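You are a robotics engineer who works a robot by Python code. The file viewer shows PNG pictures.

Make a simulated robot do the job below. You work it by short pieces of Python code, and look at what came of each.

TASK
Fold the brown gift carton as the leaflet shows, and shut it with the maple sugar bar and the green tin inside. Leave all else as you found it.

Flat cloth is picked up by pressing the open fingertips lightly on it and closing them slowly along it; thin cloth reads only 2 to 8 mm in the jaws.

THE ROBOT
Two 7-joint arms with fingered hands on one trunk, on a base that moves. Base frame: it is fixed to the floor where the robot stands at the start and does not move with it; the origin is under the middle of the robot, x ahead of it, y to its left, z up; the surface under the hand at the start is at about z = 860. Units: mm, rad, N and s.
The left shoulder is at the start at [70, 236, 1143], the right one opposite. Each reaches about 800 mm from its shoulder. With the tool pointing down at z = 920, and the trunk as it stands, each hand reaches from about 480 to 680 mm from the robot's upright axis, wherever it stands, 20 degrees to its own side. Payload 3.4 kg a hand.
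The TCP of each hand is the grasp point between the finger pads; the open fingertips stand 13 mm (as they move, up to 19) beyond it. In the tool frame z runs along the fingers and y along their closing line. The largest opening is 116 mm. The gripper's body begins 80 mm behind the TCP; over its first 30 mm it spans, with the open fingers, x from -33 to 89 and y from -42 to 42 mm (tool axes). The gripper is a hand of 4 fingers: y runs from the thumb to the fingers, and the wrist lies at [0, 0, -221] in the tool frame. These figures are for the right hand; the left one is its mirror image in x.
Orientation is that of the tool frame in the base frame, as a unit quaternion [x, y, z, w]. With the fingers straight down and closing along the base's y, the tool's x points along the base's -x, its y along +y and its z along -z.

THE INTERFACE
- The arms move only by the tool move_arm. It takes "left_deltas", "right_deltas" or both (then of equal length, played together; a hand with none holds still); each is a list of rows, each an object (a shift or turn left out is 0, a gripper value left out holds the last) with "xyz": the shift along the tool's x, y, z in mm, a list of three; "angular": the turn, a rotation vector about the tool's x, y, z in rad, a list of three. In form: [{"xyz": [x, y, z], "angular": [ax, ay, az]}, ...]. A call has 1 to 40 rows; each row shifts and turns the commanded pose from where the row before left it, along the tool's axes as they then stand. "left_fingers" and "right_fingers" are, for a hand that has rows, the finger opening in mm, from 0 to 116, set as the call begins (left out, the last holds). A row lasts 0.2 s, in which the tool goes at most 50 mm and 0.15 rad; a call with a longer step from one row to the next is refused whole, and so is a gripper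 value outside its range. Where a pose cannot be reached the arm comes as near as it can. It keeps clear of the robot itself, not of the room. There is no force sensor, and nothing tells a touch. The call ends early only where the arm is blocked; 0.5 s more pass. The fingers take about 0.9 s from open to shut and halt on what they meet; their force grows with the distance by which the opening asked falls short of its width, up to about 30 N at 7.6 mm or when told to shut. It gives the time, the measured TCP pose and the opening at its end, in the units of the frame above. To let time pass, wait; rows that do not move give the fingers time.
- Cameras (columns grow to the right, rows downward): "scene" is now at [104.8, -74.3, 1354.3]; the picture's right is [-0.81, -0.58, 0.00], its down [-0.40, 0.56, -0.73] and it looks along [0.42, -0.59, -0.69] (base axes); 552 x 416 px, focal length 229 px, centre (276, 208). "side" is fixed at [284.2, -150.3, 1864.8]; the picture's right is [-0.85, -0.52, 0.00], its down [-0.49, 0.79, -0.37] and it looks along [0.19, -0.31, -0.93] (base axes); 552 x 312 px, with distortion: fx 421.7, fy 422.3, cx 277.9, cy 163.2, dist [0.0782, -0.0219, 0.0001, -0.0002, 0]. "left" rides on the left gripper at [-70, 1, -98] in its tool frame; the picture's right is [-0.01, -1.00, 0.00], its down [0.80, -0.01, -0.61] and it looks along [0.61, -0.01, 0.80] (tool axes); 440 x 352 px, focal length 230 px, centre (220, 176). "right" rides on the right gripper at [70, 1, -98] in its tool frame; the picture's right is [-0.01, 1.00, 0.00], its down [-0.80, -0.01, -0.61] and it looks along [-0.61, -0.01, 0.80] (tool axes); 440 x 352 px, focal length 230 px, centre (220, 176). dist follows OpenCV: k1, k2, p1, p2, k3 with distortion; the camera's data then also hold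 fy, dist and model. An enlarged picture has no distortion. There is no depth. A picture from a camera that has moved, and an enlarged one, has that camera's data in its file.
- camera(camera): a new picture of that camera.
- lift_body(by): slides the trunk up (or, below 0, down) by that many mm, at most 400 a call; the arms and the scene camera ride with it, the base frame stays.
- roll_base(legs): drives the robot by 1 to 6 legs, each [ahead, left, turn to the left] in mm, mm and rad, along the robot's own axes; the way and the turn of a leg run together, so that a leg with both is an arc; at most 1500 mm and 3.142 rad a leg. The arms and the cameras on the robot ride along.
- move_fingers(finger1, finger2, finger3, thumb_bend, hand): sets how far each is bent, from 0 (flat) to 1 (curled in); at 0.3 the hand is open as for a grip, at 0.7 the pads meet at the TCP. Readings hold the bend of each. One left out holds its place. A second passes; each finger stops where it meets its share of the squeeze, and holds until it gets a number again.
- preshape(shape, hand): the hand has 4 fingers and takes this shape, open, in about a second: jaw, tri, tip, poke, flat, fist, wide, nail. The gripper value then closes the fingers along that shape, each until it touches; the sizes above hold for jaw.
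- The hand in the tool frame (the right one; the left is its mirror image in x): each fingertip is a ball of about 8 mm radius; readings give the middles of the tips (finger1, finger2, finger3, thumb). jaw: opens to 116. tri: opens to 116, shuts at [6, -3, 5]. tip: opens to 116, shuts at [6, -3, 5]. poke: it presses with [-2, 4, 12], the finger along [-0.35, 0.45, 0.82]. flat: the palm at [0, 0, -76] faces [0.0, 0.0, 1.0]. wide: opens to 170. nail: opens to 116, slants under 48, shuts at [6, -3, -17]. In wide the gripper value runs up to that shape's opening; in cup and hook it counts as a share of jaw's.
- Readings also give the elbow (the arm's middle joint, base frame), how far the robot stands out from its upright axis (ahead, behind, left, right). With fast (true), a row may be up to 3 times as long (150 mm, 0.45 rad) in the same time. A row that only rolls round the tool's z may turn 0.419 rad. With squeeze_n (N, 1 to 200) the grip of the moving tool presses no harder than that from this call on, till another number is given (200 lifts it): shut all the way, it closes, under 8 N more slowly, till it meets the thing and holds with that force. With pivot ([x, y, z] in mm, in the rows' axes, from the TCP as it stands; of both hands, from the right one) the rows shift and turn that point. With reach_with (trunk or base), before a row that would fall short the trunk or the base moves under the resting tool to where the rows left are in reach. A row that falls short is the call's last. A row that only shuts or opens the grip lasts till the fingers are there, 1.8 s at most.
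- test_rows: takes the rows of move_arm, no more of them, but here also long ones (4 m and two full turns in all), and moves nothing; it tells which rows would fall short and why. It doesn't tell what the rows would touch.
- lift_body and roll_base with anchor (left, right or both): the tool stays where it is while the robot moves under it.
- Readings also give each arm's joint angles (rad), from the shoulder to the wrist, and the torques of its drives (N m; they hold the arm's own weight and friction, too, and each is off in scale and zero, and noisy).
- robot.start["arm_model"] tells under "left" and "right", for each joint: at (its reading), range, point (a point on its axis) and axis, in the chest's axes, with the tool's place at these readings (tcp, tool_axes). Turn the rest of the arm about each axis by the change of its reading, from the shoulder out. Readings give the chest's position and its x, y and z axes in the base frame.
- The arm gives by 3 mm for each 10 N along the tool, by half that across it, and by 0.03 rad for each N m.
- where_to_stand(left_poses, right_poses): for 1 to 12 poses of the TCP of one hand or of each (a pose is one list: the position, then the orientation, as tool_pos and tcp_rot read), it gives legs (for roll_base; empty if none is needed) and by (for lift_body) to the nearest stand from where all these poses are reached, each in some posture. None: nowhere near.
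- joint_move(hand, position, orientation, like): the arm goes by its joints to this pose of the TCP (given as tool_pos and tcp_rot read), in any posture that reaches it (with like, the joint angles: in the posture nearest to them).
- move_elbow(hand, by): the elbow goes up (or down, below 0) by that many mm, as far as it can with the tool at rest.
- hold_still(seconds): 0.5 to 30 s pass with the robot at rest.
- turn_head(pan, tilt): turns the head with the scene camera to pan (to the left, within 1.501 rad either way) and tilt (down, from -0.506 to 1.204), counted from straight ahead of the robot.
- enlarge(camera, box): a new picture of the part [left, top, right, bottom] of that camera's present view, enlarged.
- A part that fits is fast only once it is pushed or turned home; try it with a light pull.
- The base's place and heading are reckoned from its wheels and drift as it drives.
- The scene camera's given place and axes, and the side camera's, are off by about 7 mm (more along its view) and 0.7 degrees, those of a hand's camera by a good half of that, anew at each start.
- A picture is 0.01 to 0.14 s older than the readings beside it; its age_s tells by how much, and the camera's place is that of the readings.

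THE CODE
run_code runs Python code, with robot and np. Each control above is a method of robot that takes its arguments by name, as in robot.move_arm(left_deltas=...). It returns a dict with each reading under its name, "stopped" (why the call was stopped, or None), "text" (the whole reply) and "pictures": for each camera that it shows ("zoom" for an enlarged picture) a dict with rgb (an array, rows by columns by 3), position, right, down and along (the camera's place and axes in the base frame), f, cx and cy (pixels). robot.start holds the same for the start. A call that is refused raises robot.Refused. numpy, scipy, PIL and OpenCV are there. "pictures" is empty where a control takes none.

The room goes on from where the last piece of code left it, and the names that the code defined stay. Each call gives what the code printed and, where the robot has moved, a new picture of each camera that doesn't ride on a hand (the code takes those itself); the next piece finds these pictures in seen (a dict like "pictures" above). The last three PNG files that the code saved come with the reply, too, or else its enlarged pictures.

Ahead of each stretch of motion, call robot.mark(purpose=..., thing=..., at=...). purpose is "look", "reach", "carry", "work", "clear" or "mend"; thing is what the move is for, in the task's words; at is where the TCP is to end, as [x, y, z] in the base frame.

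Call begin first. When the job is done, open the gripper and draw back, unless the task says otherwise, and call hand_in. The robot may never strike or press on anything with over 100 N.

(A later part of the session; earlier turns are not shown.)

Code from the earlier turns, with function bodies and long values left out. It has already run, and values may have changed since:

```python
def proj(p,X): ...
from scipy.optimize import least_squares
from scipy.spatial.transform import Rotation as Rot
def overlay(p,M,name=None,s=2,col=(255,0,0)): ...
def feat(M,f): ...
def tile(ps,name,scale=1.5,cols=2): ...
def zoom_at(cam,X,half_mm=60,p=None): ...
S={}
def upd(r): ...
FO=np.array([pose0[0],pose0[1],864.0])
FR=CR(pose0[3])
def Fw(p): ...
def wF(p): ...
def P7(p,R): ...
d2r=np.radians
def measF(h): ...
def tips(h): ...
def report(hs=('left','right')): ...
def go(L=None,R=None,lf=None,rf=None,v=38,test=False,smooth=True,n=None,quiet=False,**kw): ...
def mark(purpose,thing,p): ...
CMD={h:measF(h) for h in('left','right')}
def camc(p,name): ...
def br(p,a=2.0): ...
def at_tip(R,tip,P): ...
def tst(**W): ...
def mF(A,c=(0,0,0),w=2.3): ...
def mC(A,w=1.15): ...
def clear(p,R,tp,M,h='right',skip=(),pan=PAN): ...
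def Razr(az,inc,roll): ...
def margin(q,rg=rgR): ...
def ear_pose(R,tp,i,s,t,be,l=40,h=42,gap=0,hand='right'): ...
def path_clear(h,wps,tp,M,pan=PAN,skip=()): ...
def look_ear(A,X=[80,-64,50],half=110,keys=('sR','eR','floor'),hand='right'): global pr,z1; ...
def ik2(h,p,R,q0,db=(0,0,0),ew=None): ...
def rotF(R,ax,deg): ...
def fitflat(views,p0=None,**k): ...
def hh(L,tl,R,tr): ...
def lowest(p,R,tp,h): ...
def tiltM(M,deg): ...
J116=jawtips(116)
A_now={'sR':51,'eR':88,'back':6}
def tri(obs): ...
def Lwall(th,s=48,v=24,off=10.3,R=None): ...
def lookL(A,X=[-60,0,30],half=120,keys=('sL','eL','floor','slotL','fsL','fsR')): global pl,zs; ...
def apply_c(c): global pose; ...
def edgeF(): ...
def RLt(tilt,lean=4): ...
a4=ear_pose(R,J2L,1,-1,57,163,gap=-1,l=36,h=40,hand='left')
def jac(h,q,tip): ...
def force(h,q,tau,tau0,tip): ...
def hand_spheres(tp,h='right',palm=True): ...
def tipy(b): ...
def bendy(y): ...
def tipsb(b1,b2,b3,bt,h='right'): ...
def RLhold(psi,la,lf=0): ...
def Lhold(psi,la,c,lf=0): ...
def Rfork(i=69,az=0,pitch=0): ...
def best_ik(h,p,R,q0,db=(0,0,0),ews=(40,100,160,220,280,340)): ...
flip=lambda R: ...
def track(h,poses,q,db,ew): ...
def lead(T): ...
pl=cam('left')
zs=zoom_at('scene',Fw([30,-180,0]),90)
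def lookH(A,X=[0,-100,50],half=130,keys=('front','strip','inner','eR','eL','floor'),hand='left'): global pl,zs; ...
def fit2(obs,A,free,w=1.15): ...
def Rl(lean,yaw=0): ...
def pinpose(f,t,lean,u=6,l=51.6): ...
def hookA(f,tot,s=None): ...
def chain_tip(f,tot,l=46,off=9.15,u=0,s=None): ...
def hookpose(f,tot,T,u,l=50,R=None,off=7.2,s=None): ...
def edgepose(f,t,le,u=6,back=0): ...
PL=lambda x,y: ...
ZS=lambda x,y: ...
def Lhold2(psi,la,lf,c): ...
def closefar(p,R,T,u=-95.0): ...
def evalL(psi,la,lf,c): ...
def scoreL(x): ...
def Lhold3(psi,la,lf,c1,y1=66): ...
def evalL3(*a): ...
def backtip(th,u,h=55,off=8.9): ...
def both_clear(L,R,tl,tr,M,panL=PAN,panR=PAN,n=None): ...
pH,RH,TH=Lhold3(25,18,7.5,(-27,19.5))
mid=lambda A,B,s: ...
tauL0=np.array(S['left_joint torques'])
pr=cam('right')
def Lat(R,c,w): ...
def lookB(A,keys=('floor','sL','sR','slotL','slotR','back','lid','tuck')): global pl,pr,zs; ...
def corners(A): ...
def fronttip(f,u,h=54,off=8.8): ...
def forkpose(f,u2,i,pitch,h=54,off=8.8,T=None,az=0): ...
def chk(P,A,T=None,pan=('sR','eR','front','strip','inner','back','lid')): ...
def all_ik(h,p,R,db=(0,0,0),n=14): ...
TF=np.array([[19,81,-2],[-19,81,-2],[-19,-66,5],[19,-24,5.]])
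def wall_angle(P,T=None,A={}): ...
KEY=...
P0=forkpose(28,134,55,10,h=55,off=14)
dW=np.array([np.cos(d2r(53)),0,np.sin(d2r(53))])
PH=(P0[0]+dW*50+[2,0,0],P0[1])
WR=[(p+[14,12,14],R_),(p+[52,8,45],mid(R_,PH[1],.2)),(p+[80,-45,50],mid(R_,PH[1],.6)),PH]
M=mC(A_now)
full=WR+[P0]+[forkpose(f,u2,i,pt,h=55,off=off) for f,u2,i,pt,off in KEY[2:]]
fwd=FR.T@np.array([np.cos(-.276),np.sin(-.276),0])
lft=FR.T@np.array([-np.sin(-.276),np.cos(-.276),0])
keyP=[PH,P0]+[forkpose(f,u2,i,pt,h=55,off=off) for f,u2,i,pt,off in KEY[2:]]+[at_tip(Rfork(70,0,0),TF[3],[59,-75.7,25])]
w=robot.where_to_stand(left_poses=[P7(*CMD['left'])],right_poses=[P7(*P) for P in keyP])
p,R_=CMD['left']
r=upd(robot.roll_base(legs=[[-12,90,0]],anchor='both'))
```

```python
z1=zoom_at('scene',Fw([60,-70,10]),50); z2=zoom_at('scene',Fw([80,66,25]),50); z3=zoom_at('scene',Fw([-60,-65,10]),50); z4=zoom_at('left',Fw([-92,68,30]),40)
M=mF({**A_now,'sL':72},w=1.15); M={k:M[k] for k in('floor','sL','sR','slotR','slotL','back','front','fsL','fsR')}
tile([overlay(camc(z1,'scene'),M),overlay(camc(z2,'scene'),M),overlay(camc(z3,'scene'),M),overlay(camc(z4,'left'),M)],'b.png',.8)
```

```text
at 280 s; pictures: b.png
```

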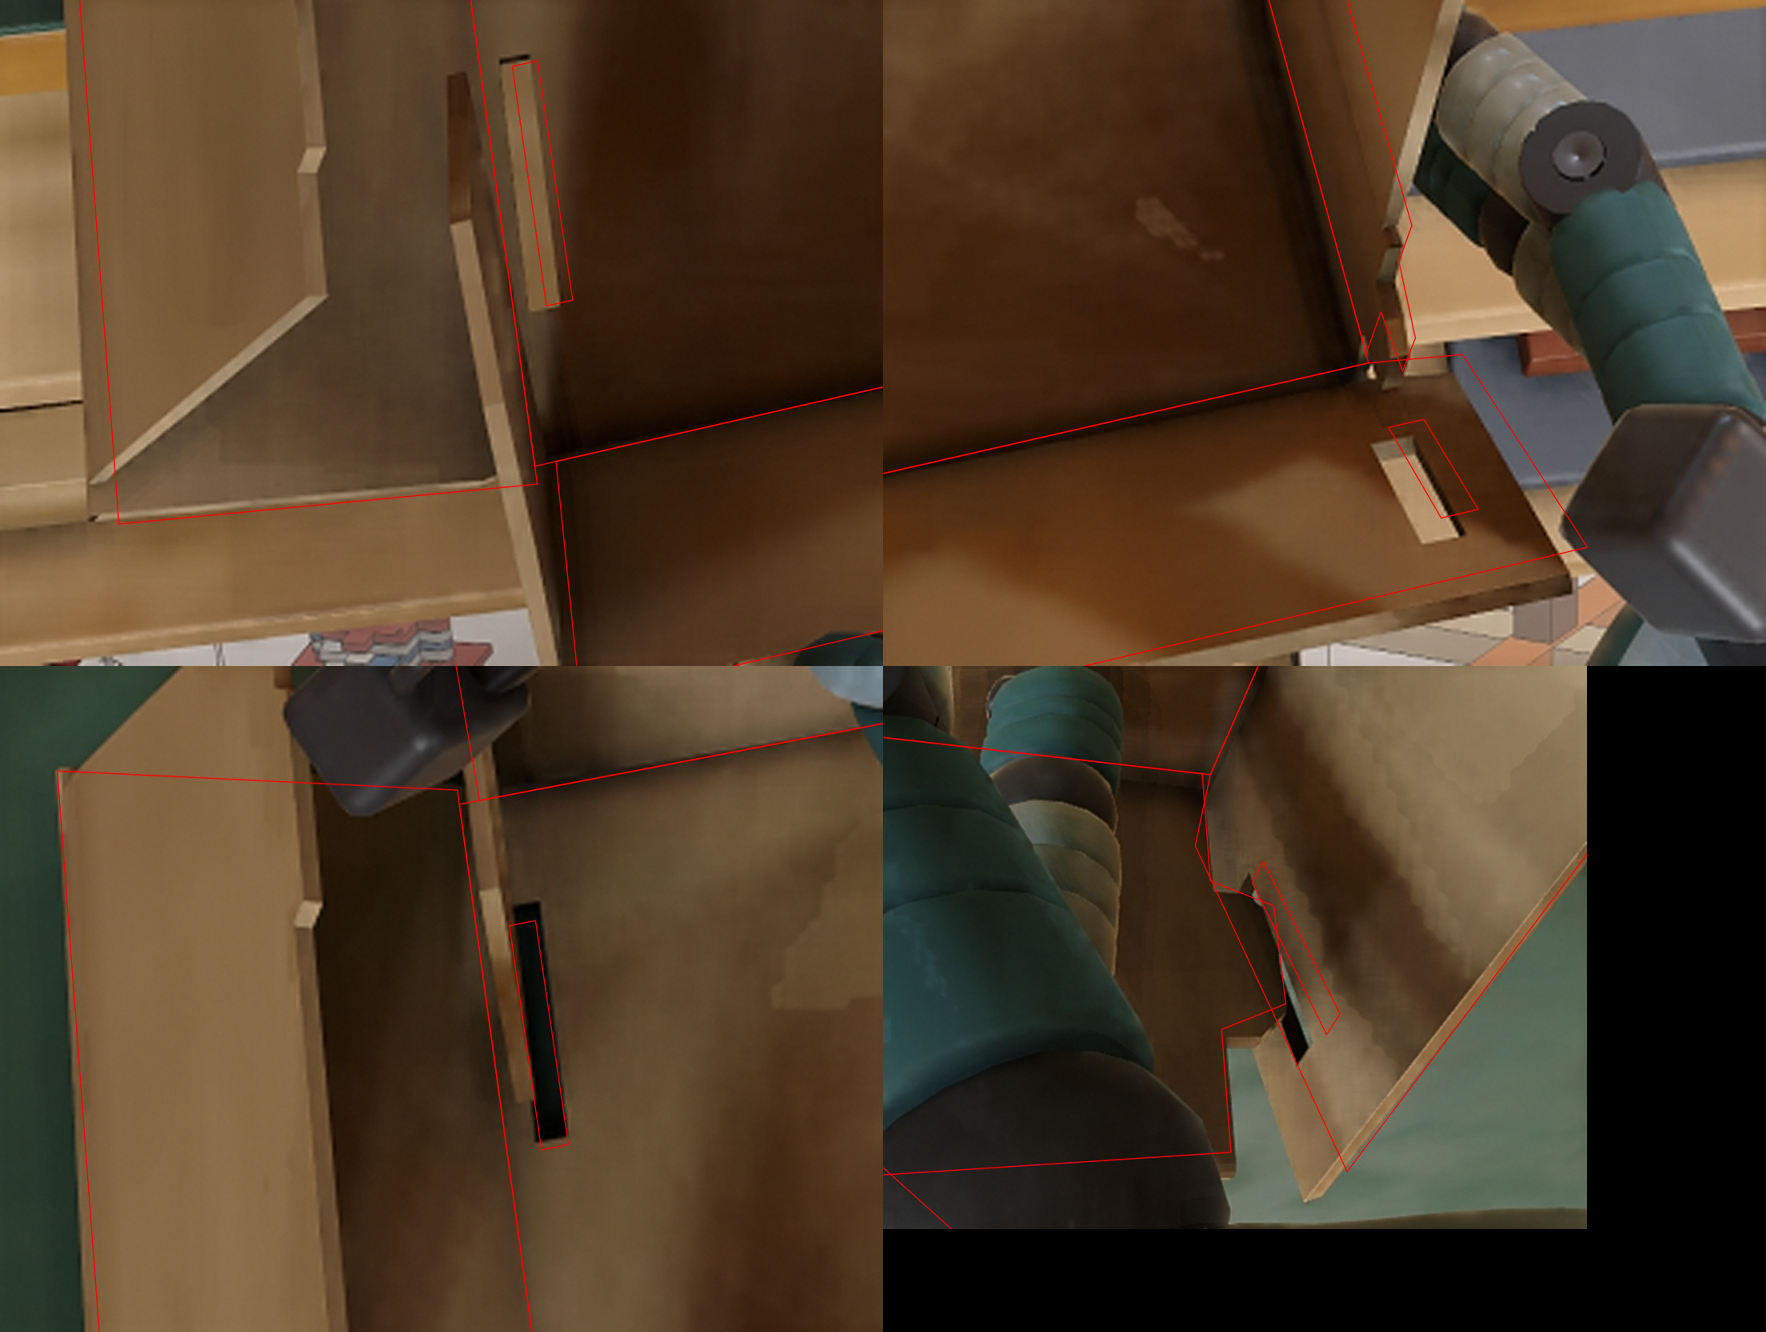

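```python
s_=camc(zs,'scene'); k_=zs['rgb'].shape[1]/934; a1,a2,a3=[camc(z,'scene') for z in(z1,z2,z3)]
Z=lambda x,y,c=0,r=0:np.array([(x-883*c)/1.6,(y-666*r)/1.6])
def fit3(obs,A,free,w=1.15,c0=(0,0,0)):
    def rs(x):
        Mx=mF({**A,**dict(zip(free,x))},x[len(free):],w=w); o=[]
        for q,f,uv in obs:
            X=feat(Mx,f) if not callable(f) else f(Mx); o.append((proj(q,X)-uv)*np.linalg.norm(X-q['position'])/q['f'])
        return np.concatenate(o)
    s=least_squares(rs,[A.get(k,0) for k in free]+list(c0),loss='soft_l1'); print(dict(zip(free,s.x.round(1).tolist())),s.x[len(free):].round(1),'res',s.fun.round(1)); return s.x
sl=lambda n:(lambda M:M['fs'+n].mean(0)+FR@np.array([0,-.75,0]))
obs=[(a1,sl('R'),Z(530,183)),(a3,sl('L'),Z(541,1022,0,1)),(a1,('front',2),Z(92,519)),(a3,('front',1),Z(62,770,0,1)),(a2,'slotR',Z(1418,490,1)),(a2,('sR',2),Z(1570,585,1)),(a2,('back',6),Z(1394,232,1)),
     (s_,('tuck',2),ZS(586,299)),(s_,('tuck',1),ZS(496,7)),(s_,('lid',2),ZS(585,405))]
x=fit3(obs,A_now,['back','sR','front'])
```

```text
{'back': 91.3, 'sR': 48.0, 'front': 22.6} [-0.5 -0.   1.2] res [-0.1 -1.9 -0.4  0.1 -0.  -0.5 -0.8 -0.   0.5 -0.1  0.9 -0.1 -0.3  0.7  0.5  1.  -0.4 -0.9  0.2  0.7]
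at 280 s; pictures: none, as the robot has not moved
```

```python
apply_c((-0.3,0,1.1)); report()
p,R_=CMD['left']; tL_=tips('left'); du=-94.3-tL_[3,0]; print(du)
mark('work','gift carton left side wall',p+[du,du*.42,1.5])
r=go(L=[(p+[du,du*.42,1.5],R_)],n=6)
lookB({'front':25,'sR':49},keys=('floor','sL','sR','slotL','slotR','back','front','inner','eL','eR','fsL','fsR')); report(['right'])
```

```text
left pos [-103.5   -2.7   33.5] err [ 2.2 -0.4  7.1] rot [ 0.61 -1.88 -0.61] w 76.3 bend [0.15, 0.3, 0.29, 0.67] elbow [   5. -286.  328.]
   tips [[-27.7, 18.2, 10.0], [-58.0, 44.9, 12.1], [-168.9, -17.1, 51.8], [-105.3, -24.0, 29.6]]
   q [1.11, 0.284, -1.688, 1.527, -2.347, 1.344, 2.086] tau [4.37, -1.54, 2.48, 0.21, 0.27, -0.86, 0.22]
right pos [101.6  31.4  41.4] err [ 1.1 -1.   1.2] rot [-0.1   0.22 -0.08] w 116.2 bend [0.3, 0.3, 0.3, 0.28] elbow [399. 388. 285.]
   tips [[47.3, 71.4, 55.3], [61.6, 84.1, 22.5], [148.2, -15.0, 22.6], [135.2, -26.7, 54.7]]
   q [-0.168, 0.988, -1.073, 2.185, -0.682, -0.312, 2.641] tau [2.12, 2.67, 1.14, 5.5, -0.2, 0.66, -0.13]
11.01292475226866
t 282.0 6 rows
left pos [-95.2   2.5  35. ] err [-0.5  0.2  7.1] rot [ 0.59 -1.87 -0.67] w 74.6 bend [0.16, 0.3, 0.29, 0.69] elbow [   7. -283.  330.]
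   tips [[-22.0, 22.1, 10.9], [-49.7, 50.0, 13.6], [-160.7, -11.8, 53.3], [-96.8, -20.1, 30.6]]
   q [1.107, 0.279, -1.689, 1.56, -2.356, 1.368, 2.115] tau [7.17, -2.54, 7.7, 1.75, 0.29, -0.08, 0.09]
right pos [99.5 32.7 41.9] err [-0.9  0.2  1.7] rot [-0.34  0.22 -0.24] w 116.2 bend [0.3, 0.3, 0.3, 0.27] elbow [398. 388. 282.]
   tips [[45.4, 72.8, 55.7], [59.7, 85.4, 22.8], [146.1, -14.0, 23.3], [133.0, -25.9, 55.1]]
   q [-0.175, 0.988, -1.068, 2.187, -0.688, -0.312, 2.644] tau [1.74, 3.57, 1.77, 5.15, -0.33, 0.46, -0.08]
at 282 s; pictures: scene, side, a.png, b.png
```

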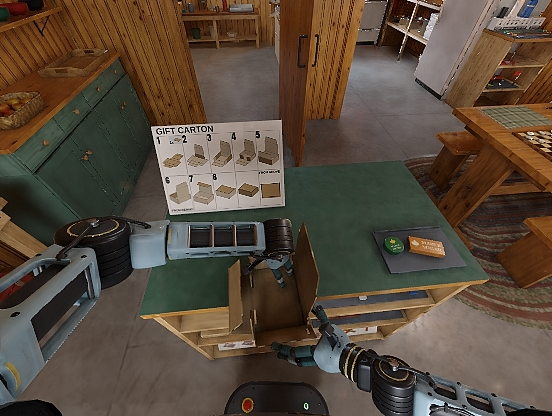

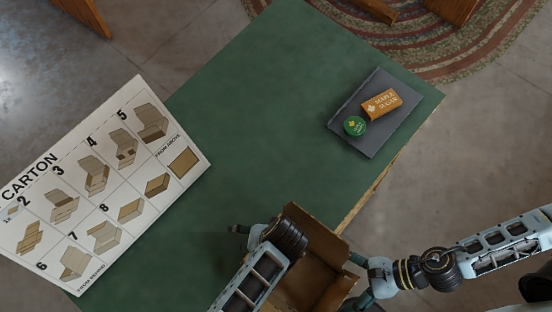

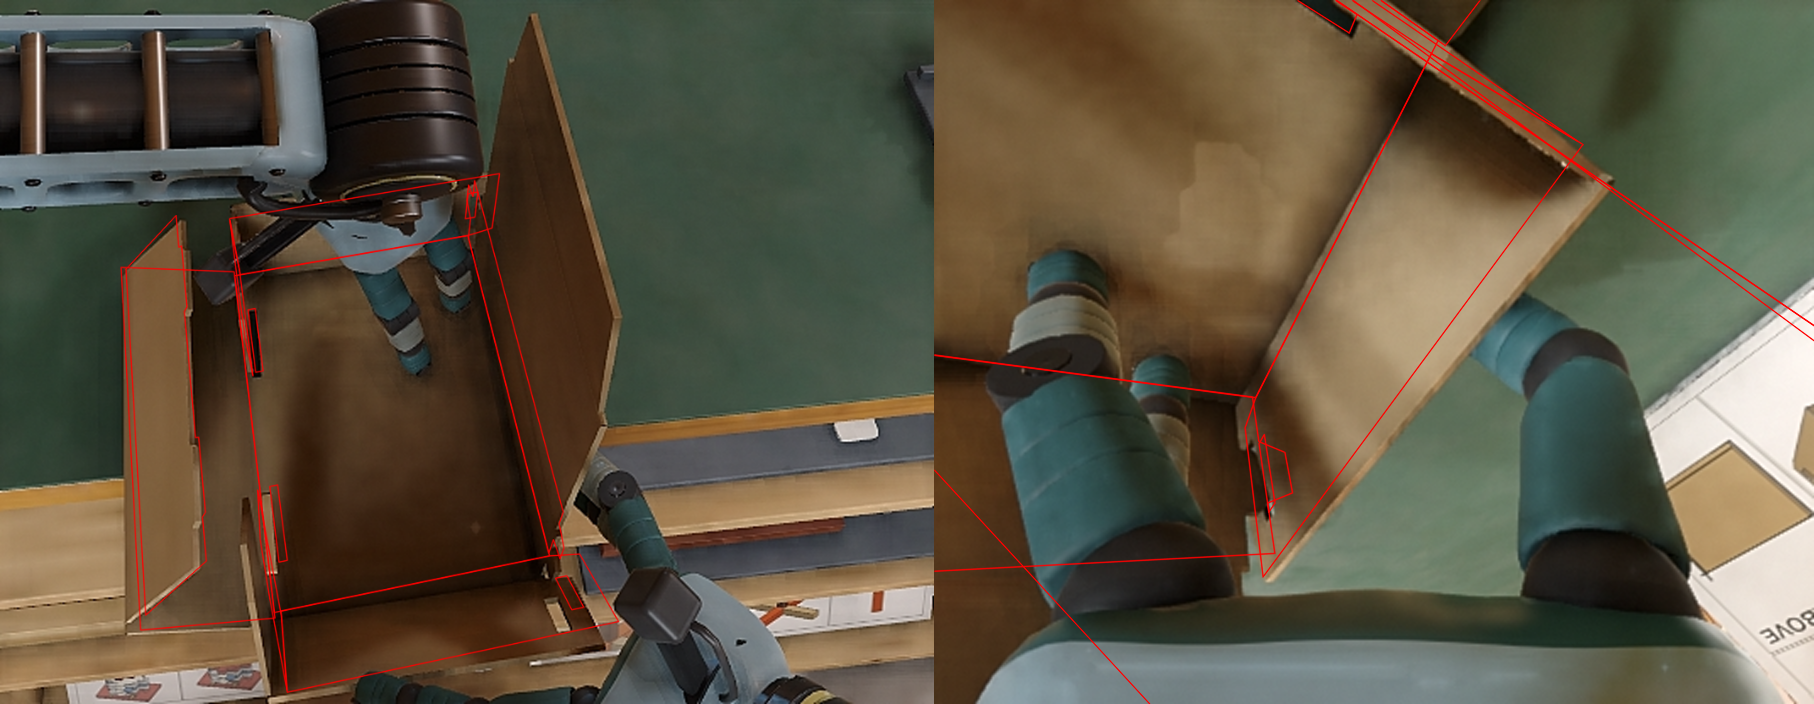

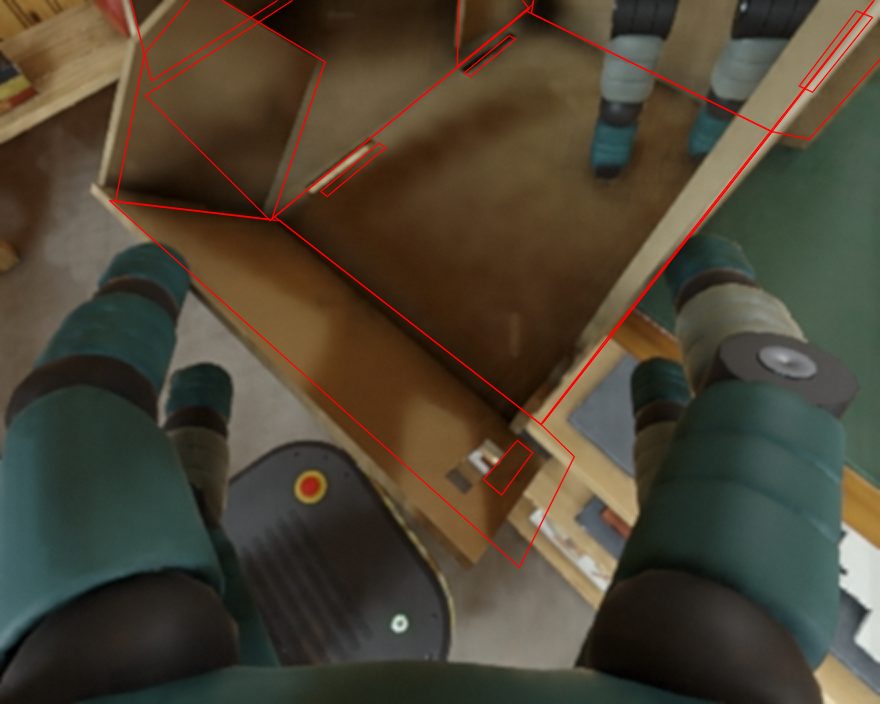

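```python
def zooms4():
    global z1,z2,z3,z4,a1,a2,a3,a4
    z1=zoom_at('scene',Fw([60,-70,10]),50); z2=zoom_at('scene',Fw([85,64,25]),50); z3=zoom_at('scene',Fw([-60,-65,10]),50); z4=zoom_at('left',Fw([-88,68,30]),35)
    a1,a2,a3=[camc(z,'scene') for z in(z1,z2,z3)]; a4=camc(z4,'left')
def show4(A={},keys=('floor','sL','sR','slotR','slotL','back','front','fsL','fsR')):
    M=mF({**A_now,**A},w=1.15); M={k:M[k] for k in keys}
    tile([overlay({**a,'rgb':br(a,1.4)},M) for a in(a1,a2,a3,a4)],'b.png',.8)
zooms4(); show4(keys=())
```

```text
at 282 s; pictures: b.png
```

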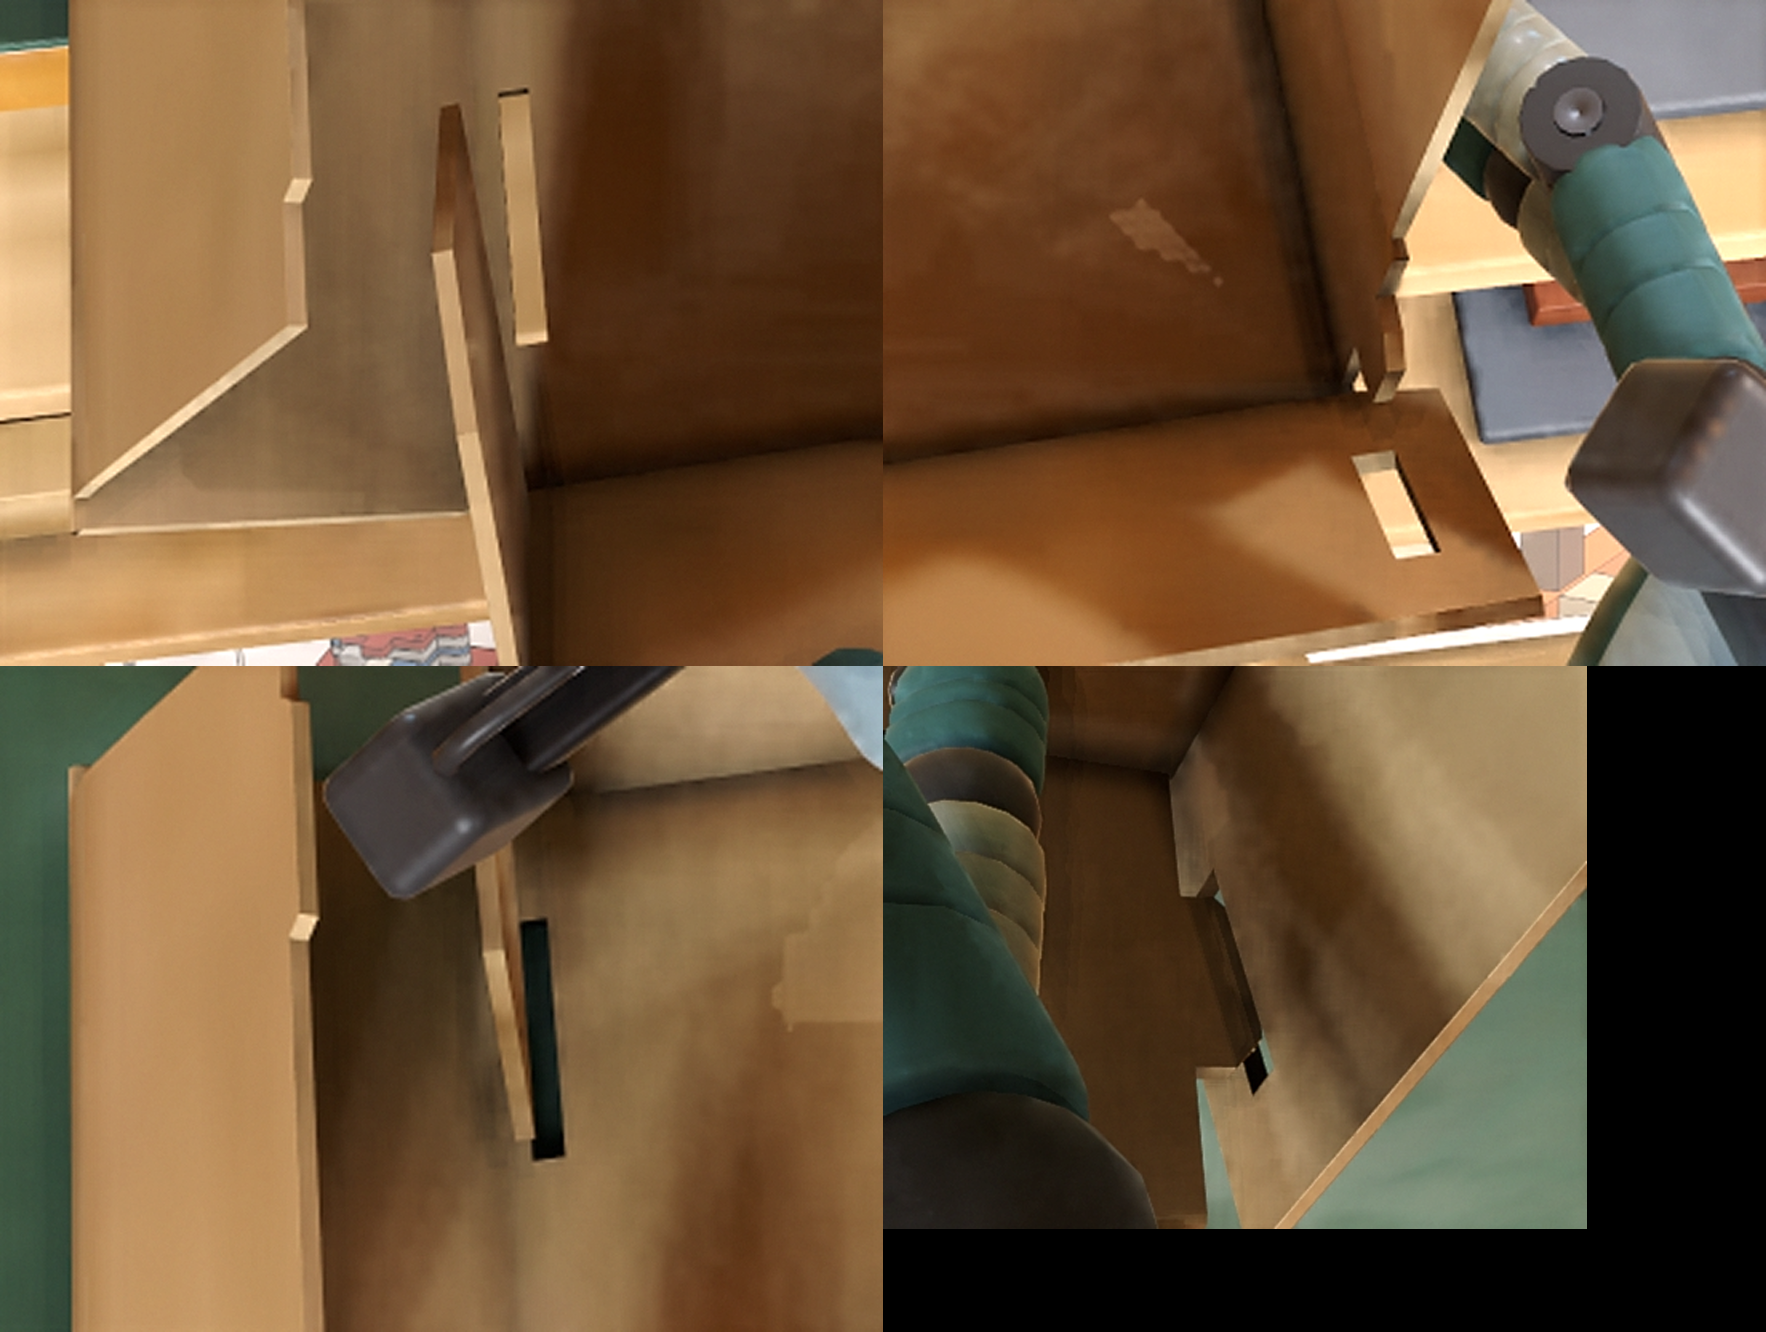

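```python
s_=camc(zs,'scene'); k_=zs['rgb'].shape[1]/934; q=camc(pl,'left'); qr=camc(pr,'right')
obs=[(a1,sl('R'),Z(522,218)),(a3,sl('L'),Z(541,1040,0,1)),(a1,('front',2),Z(76,531)),(a3,('front',1),Z(74,768,0,1)),(a2,'slotR',Z(1397,505,1)),(a2,('sR',2),Z(1540,604,1)),(a2,('back',6),Z(1400,242,1)),
     (s_,('tuck',2),ZS(617,318)),(s_,('tuck',1),ZS(533,15)),(s_,('lid',2),ZS(604,425)),(a4,('floor',3),Z(1172,775,1,1)),(q,('sL',1),PL(1608,180)),(q,('sL',2),PL(1269,579)),(qr,sl('R'),np.array([341,167])/2),(qr,sl('L'),np.array([487,53])/2),(qr,('sR',1),np.array([97,187])/2),(a1,('inner',10),Z(298,326))]
x=fit3(obs,A_now,['back','sR','sL','front','strip'])
```

```text
{'back': 88.3, 'sR': 49.7, 'sL': 79.3, 'front': 22.3, 'strip': 102.5} [ 4.9 -2.1  2.6] res [-0.1 -2.3  0.1 -0.2 -0.7 -0.6 -0.5 -0.2  0.2 -0.5  0.9 -0.5 -0.1  1.3  0.1  0.1  0.1 -0.4 -0.2 -0.2 -1.1 -2.5 -1.1 -0.1  0.2 -1.1  0.7 -0.3 -0.2  2.6 -3.
  0.4 -0.   0. ]
at 282 s; pictures: none, as the robot has not moved
```

```python
apply_c((4.9,-2.1,2.6)); A_now.update(back=88.5,sR=50,front=24,strip=101); print(edgeF()); report()
pL,RLm=measF('left'); T=np.array(S['left_fingertips']); Tc=closefar(pL,RLm,T,-95.2); print(T[3],Tc[3])
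print(clear(pL,RLm,T,mC({**A_now,'sL':79.3}),'left',pan=['sL','back','lid','tuck']))
```

```text
(np.float64(16.80522548664058), np.float64(0.0351656093512776))
left pos [-100.2    0.    35. ] err [-0.5  0.2  7.1] rot [ 0.68 -1.84 -0.67] w 74.6 bend [0.16, 0.3, 0.29, 0.69] elbow [  15. -281.  330.]
   tips [[-28.0, 22.9, 10.9], [-56.9, 49.6, 13.6], [-164.9, -17.2, 53.3], [-100.8, -22.6, 30.6]]
   q [1.107, 0.279, -1.689, 1.56, -2.356, 1.368, 2.115] tau [7.17, -2.54, 7.7, 1.75, 0.29, -0.08, 0.09]
right pos [93.  39.  41.9] err [-0.9  0.2  1.7] rot [-0.35  0.21 -0.24] w 116.2 bend [0.3, 0.3, 0.3, 0.27] elbow [375. 407. 282.]
   tips [[37.1, 76.7, 55.7], [50.8, 89.9, 22.8], [141.6, -5.4, 23.3], [129.1, -18.0, 55.1]]
   q [-0.175, 0.988, -1.068, 2.187, -0.688, -0.312, 2.644] tau [1.74, 3.57, 1.77, 5.15, -0.33, 0.46, -0.08]
[-19.8 -10.6   5.3] [-19.8    -3.693   5.3  ]
{'sL': (-0.3, 'Td0.0'), 'back': (8.4, '2d0.0'), 'lid': (12.8, '2d1.0'), 'tuck': (17.1, 'wrist')}
at 282 s; pictures: none, as the robot has not moved
```

```python
mark('work','gift carton left side wall',pL)
r=upd(robot.move_fingers(thumb_bend=.73,hand='left')); report(['left'])
lookB({},keys=('floor','sL','sR','slotL','slotR','back','front','inner','eL','eR','fsL','fsR'))
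```

```text
left pos [-97.5   1.   34.5] err [2.2 1.2 6.6] rot [ 0.8  -2.15 -0.62] w 83.6 bend [0.14, 0.3, 0.29, 0.67] elbow [  15. -281.  330.]
   tips [[-22.2, 24.9, 11.2], [-54.1, 50.7, 13.5], [-162.3, -16.3, 52.4], [-105.9, -24.2, 29.8]]
   q [1.105, 0.279, -1.688, 1.56, -2.353, 1.368, 2.114] tau [8.19, -0.66, 8.59, 0.7, 0.08, 0.06, 0.0]
at 283 s; pictures: scene, side, a.png, b.png
```

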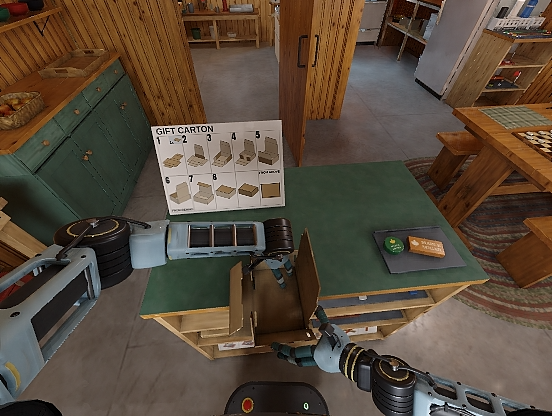

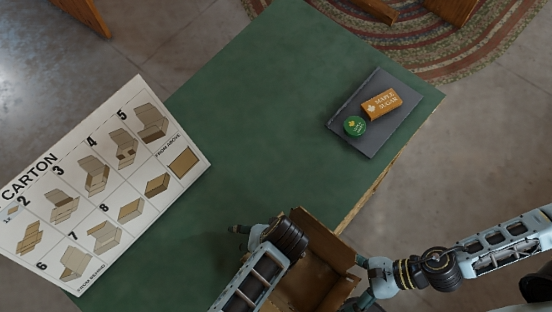

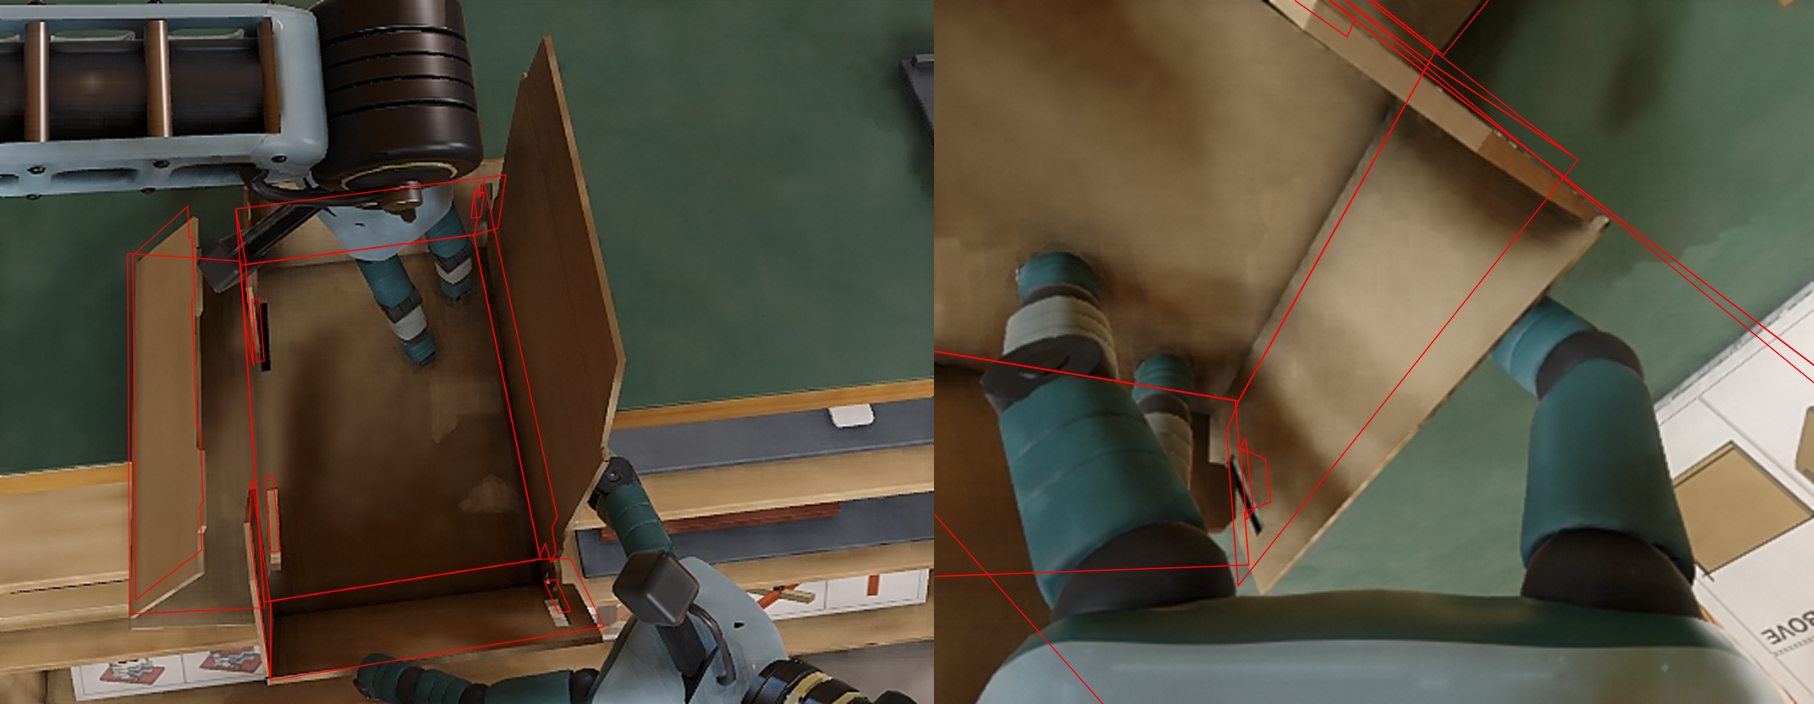

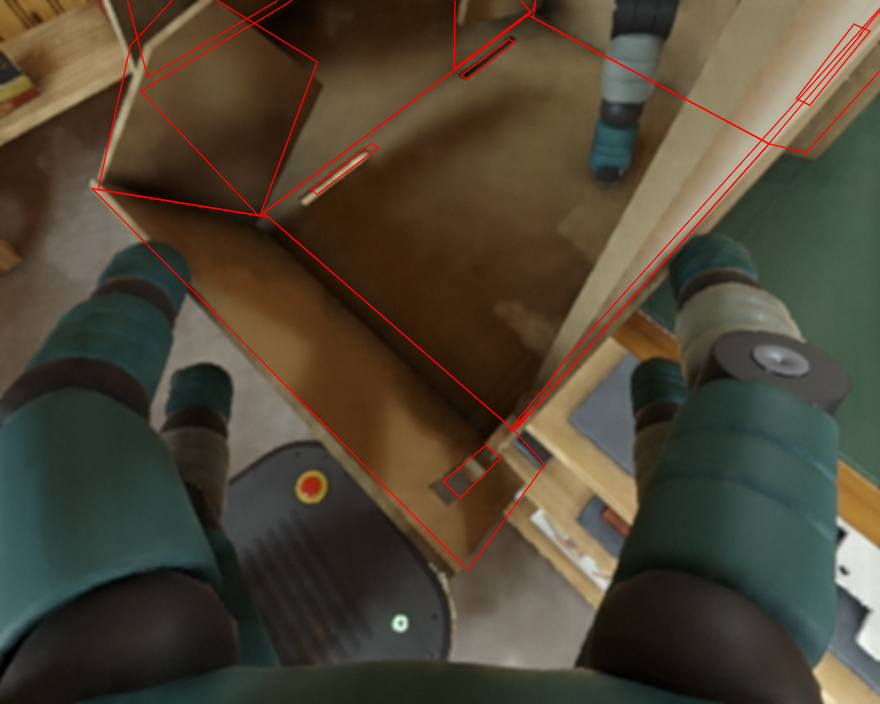

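```python
s_=camc(zs,'scene'); k_=zs['rgb'].shape[1]/934; q=camc(pl,'left'); qr=camc(pr,'right')
obs=[(s_,sl('R'),ZS(272,535)),(s_,sl('L'),ZS(265,337)),(s_,('front',2),ZS(132,628)),(s_,('front',1),ZS(134,264)),(s_,'slotR',ZS(555,611)),(s_,('tuck',2),ZS(622,360)),(s_,('tuck',1),ZS(547,37)),(s_,('lid',2),ZS(606,458)),
     (q,('sL',1),PL(1606,222)),(q,('sL',2),PL(1265,592)),(qr,sl('R'),np.array([335,178])/2),(qr,sl('L'),np.array([487,59])/2),(qr,('sR',1),np.array([95,184])/2)]
x=fit3(obs,A_now,['back','sR','sL','front'])
print(S['left_fingertips'],S['t'])
rr=robot.camera(camera='left'); print(rr['text'][:600])
```

```text
{'back': 88.5, 'sR': 55.8, 'sL': 69.0, 'front': 18.8} [8.4 2.6 1.9] res [ 0.9 -4.7  0.2  1.8 -3.2 -0.3  1.   0.   2.3  1.6 -0.3 -9.4 -0.1 -5.7  0.1 -7.7 -3.3 -0.3 -0.1 -4.8 -0.2 -0.6 -0.9  5.5 -7.  -2.4]
[[-19.1, 80.1, -2.0], [19.0, 66.4, 4.7], [19.0, -66.7, 3.7], [-18.2, -18.2, 8.1]] 283.3
taken
at 283 s; pictures: none, as the robot has not moved
```

```python
lookB({},keys=())
zooms4(); show4(keys=())
```

```text
at 283 s; pictures: a.png, b.png
```

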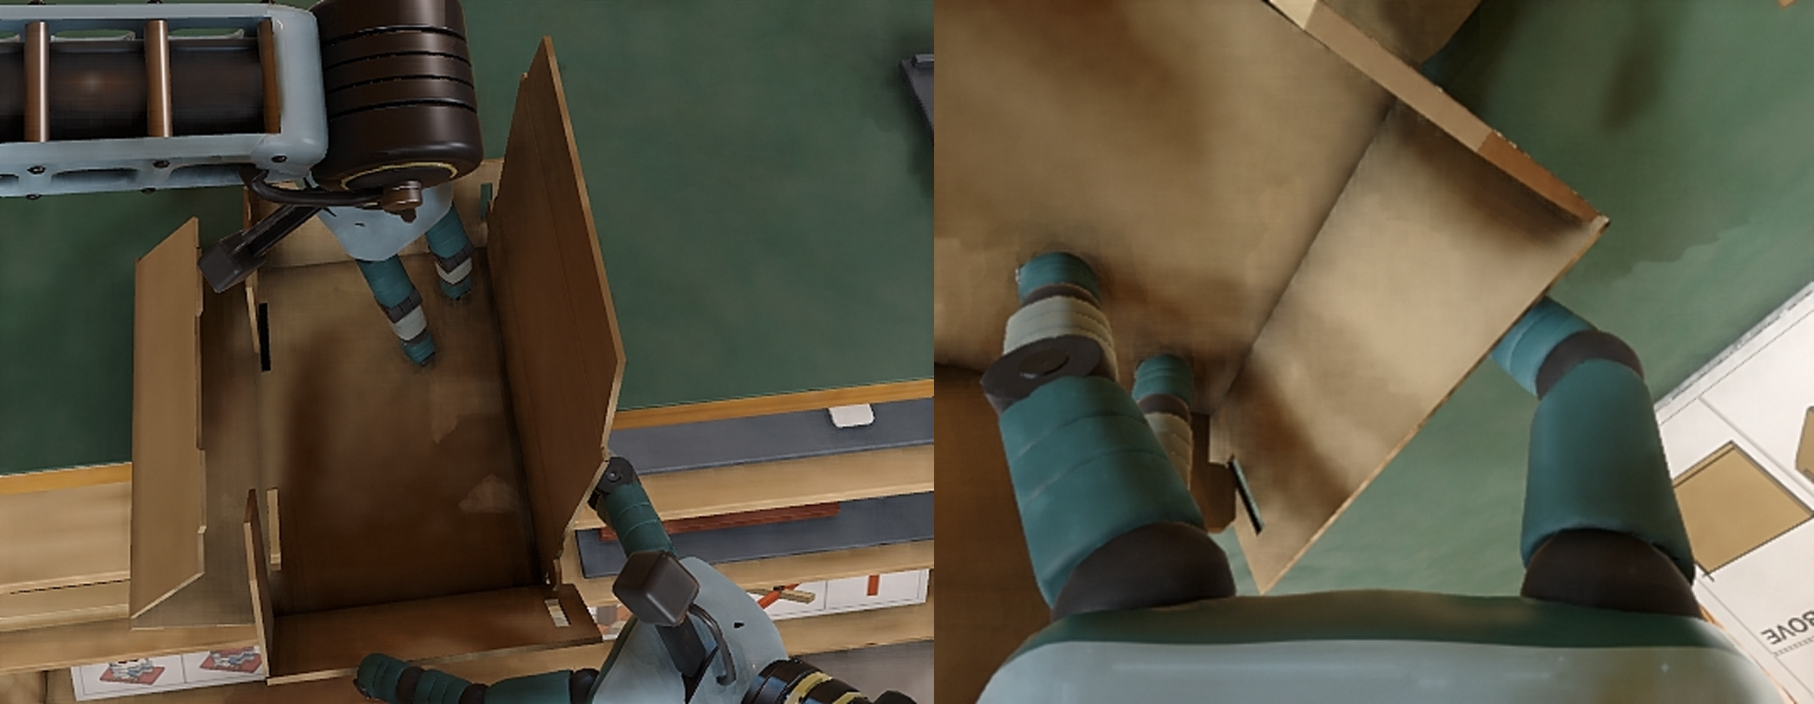

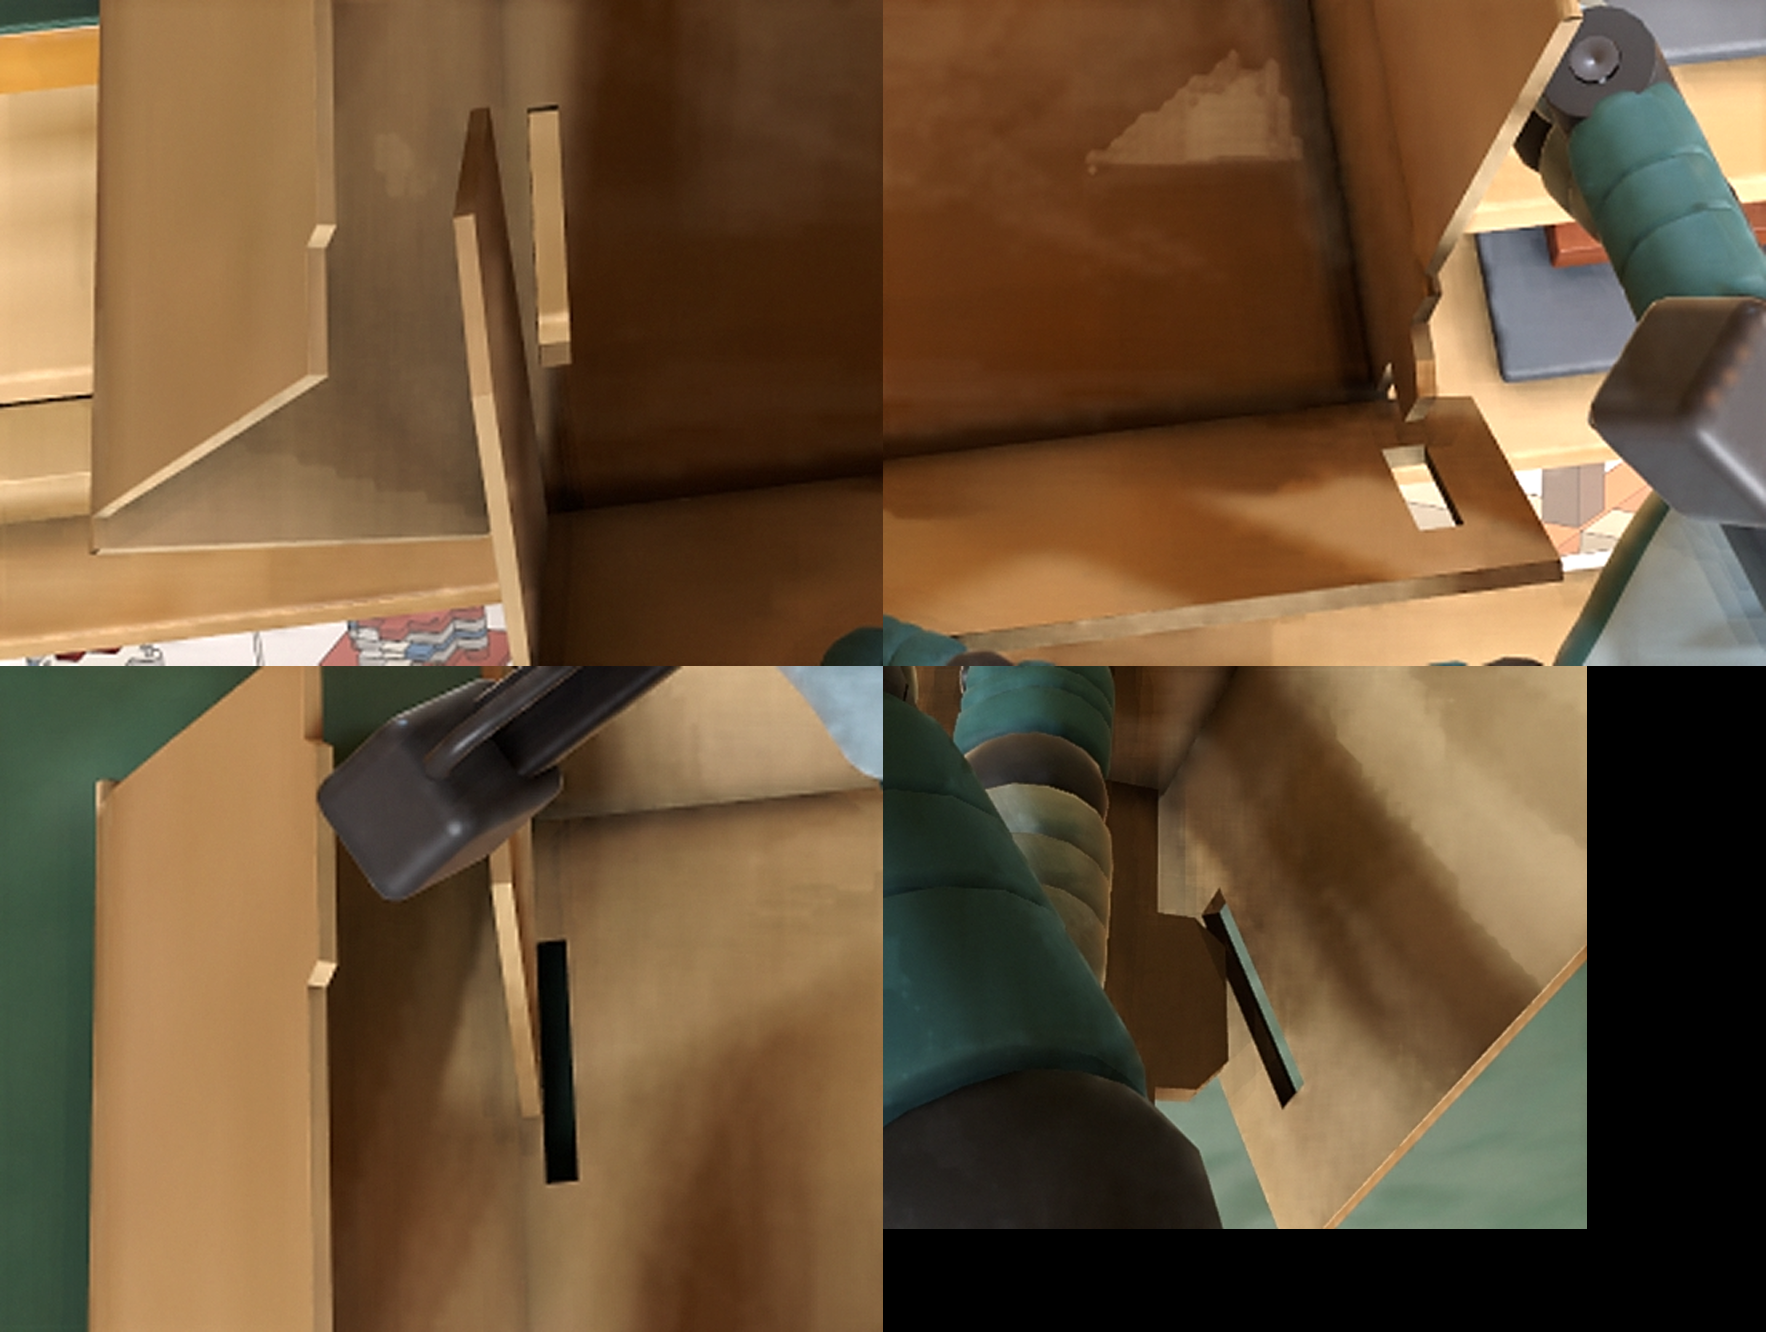

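```python
def fit6(obs,A,free,w=1.15,tilt=True):
    def MM(x):
        n=len(free); c=x[n:]; M=mC({**A,**dict(zip(free,x))},w=w)
        Q=Rot.from_rotvec(d2r(np.array([c[3]*tilt,c[4]*tilt,-c[2]]))).as_matrix()
        return {k:FO+(P@Q.T+[c[0],c[1],c[5]*tilt])@FR.T for k,P in M.items()}
    def rs(x):
        Mx=MM(x); o=[]
        for q,f,uv in obs:
            X=feat(Mx,f) if not callable(f) else f(Mx); o.append((proj(q,X)-uv)*np.linalg.norm(X-q['position'])/q['f'])
        return np.r_[np.concatenate(o),x[-3:]*.05]
    s=least_squares(rs,[A.get(k,0) for k in free]+[0]*6,loss='soft_l1'); print(dict(zip(free,s.x.round(1).tolist())),s.x[len(free):].round(1),'res',s.fun[:-3].round(1)); return s.x,MM(s.x)
s_=camc(zs,'scene'); k_=zs['rgb'].shape[1]/934; q=camc(pl,'left'); qr=camc(pr,'right')
obs=[(a1,sl('R'),Z(550,236)),(a3,sl('L'),Z(558,1062,0,1)),(a1,('front',2),Z(94,551)),(a3,('front',1),Z(101,782,0,1)),(a2,'slotR',Z(1423,488,1)),(a2,('sR',2),Z(1560,570,1)),(a2,('back',6),Z(1431,282,1)),
     (s_,('tuck',2),ZS(622,360)),(s_,('tuck',1),ZS(547,37)),(s_,('lid',2),ZS(606,458)),(a4,('floor',3),Z(1160,793,1,1)),(a4,'slotL',Z(1252,998,1,1)),(q,('sL',1),PL(1606,222)),(q,('sL',2),PL(1265,592)),(qr,sl('R'),np.array([335,178])/2),(qr,sl('L'),np.array([487,59])/2),(qr,('sR',1),np.array([95,184])/2),(a1,('inner',10),Z(318,376))]
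x,Mx=fit6(obs,A_now,['back','sR','sL','front','strip'])
x,Mx=fit6(obs,A_now,['back','sR','sL','front','strip'],tilt=False)
```

```text
{'back': 88.4, 'sR': 58.1, 'sL': 68.7, 'front': 23.2, 'strip': 101.7} [7.4 2.4 1.7 0.5 2.3 0.5] res [-0.3 -1.9 -0.3  0.1 -0.3 -0.6 -0.4 -0.1  0.  -0.3  0.4 -0.5  0.2  0.5 -0.   0.4 -0.1 -0.7  0.1  0.4 -0.2 -0.6  0.2 -0.5 -0.1  0.4  0.1  1.1  0.9  0.4 -0.4
  2.6 -2.8  0.2  0.  -0.1]
{'back': 88.6, 'sR': 56.5, 'sL': 68.4, 'front': 20.8, 'strip': 104.8} [8.7 2.7 2.  0.  0.  0. ] res [-0.3 -1.2  0.6  1.9 -1.7 -1.2  0.5  2.2  0.7  0.7  1.3  0.1  0.6 -1.4 -0.4 -9.  -0.1 -5.4  0.  -7.2 -2.3 -4.1 -0.8 -4.7 -3.5  0.1 -0.1 -4.9 -0.3 -0.4 -0.8
  5.7 -6.9 -3.2  0.1 -3.2]
at 283 s; pictures: none, as the robot has not moved
```

```python
report()
Mloc={k:np.array([wF(p) for p in P]) for k,P in fit6(obs,A_now,['back','sR','sL','front','strip'])[1].items()}
RR=measF('right'); LL=measF('left')
print(clear(*RR,np.array(S['right_fingertips']),Mloc,pan=['sR','back','lid']),clear(*LL,np.array(S['left_fingertips']),Mloc,'left',pan=['floor','sL','back','lid','tuck']))
print(Mloc['sR'].round(1),Mloc['floor'].round(1))
print(force('left',np.array(S['left_joint angles']),S['left_joint torques'],tauL0,TH[0]))
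z1=zoom_at('right',Fw([125,-15,52]),35); z2=zoom_at('scene',Fw([125,-15,52]),40); z3=zoom_at('side',Fw([110,30,40]),80); z4=zoom_at('right',Fw([60,72,45]),45)
tile([br(z,1.3) for z in(z1,z2,z3,z4)],'b.png',1.4)
```

```text
left pos [-97.5   1.   34.5] err [2.2 1.2 6.6] rot [ 0.8  -2.15 -0.62] w 83.6 bend [0.14, 0.3, 0.29, 0.67] elbow [  15. -281.  330.]
   tips [[-22.2, 24.9, 11.2], [-54.1, 50.7, 13.5], [-162.3, -16.3, 52.4], [-105.9, -24.2, 29.8]]
   q [1.105, 0.279, -1.688, 1.56, -2.353, 1.368, 2.114] tau [8.19, -0.66, 8.59, 0.7, 0.08, 0.06, 0.0]
right pos [93.4 39.2 42. ] err [-0.5  0.3  1.8] rot [-0.4   0.08 -0.16] w 115.2 bend [0.3, 0.3, 0.3, 0.31] elbow [375. 407. 282.]
   tips [[37.4, 76.8, 55.6], [51.2, 89.9, 22.7], [142.1, -5.3, 23.5], [129.5, -17.0, 56.1]]
   q [-0.173, 0.988, -1.068, 2.187, -0.684, -0.311, 2.644] tau [2.09, 3.98, 1.59, 4.55, -0.28, 0.29, -0.12]
{'back': 88.4, 'sR': 58.1, 'sL': 68.7, 'front': 23.2, 'strip': 101.7} [7.4 2.4 1.7 0.5 2.3 0.5] res [-0.3 -1.9 -0.3  0.1 -0.3 -0.6 -0.4 -0.1  0.  -0.3  0.4 -0.5  0.2  0.5 -0.   0.4 -0.1 -0.7  0.1  0.4 -0.2 -0.6  0.2 -0.5 -0.1  0.4  0.1  1.1  0.9  0.4 -0.4
  2.6 -2.8  0.2  0.  -0.1]
{'sR': (-4.4, 'Td0.0'), 'back': (-1.8, '1d0.0'), 'lid': (2.4, '1d0.1')} {'floor': (-1.0, '1d0.0'), 'sL': (-0.2, 'Td0.9'), 'back': (11.5, '2d0.0'), 'lid': (16.0, '2p0.2'), 'tuck': (18.3, 'wrist')}
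[[ 91.6 -63.8  -2.3]
 [127.9 -65.3  51. ]
 [132.3  79.   52.2]
 [ 98.3  80.4   2.1]
 [ 95.6  66.6  -1.3]] [[-80.8 -61.8   4.6]
 [ 91.5 -67.   -2.3]
 [ 95.6  66.6  -1.3]
 [-76.7  71.8   5.7]]
(array([ 0. ,  0.4, -1.8]), array([-0.1,  0.9,  0. ,  0.4, -0. , -0.1, -0. ]))
at 283 s; pictures: b.png
```

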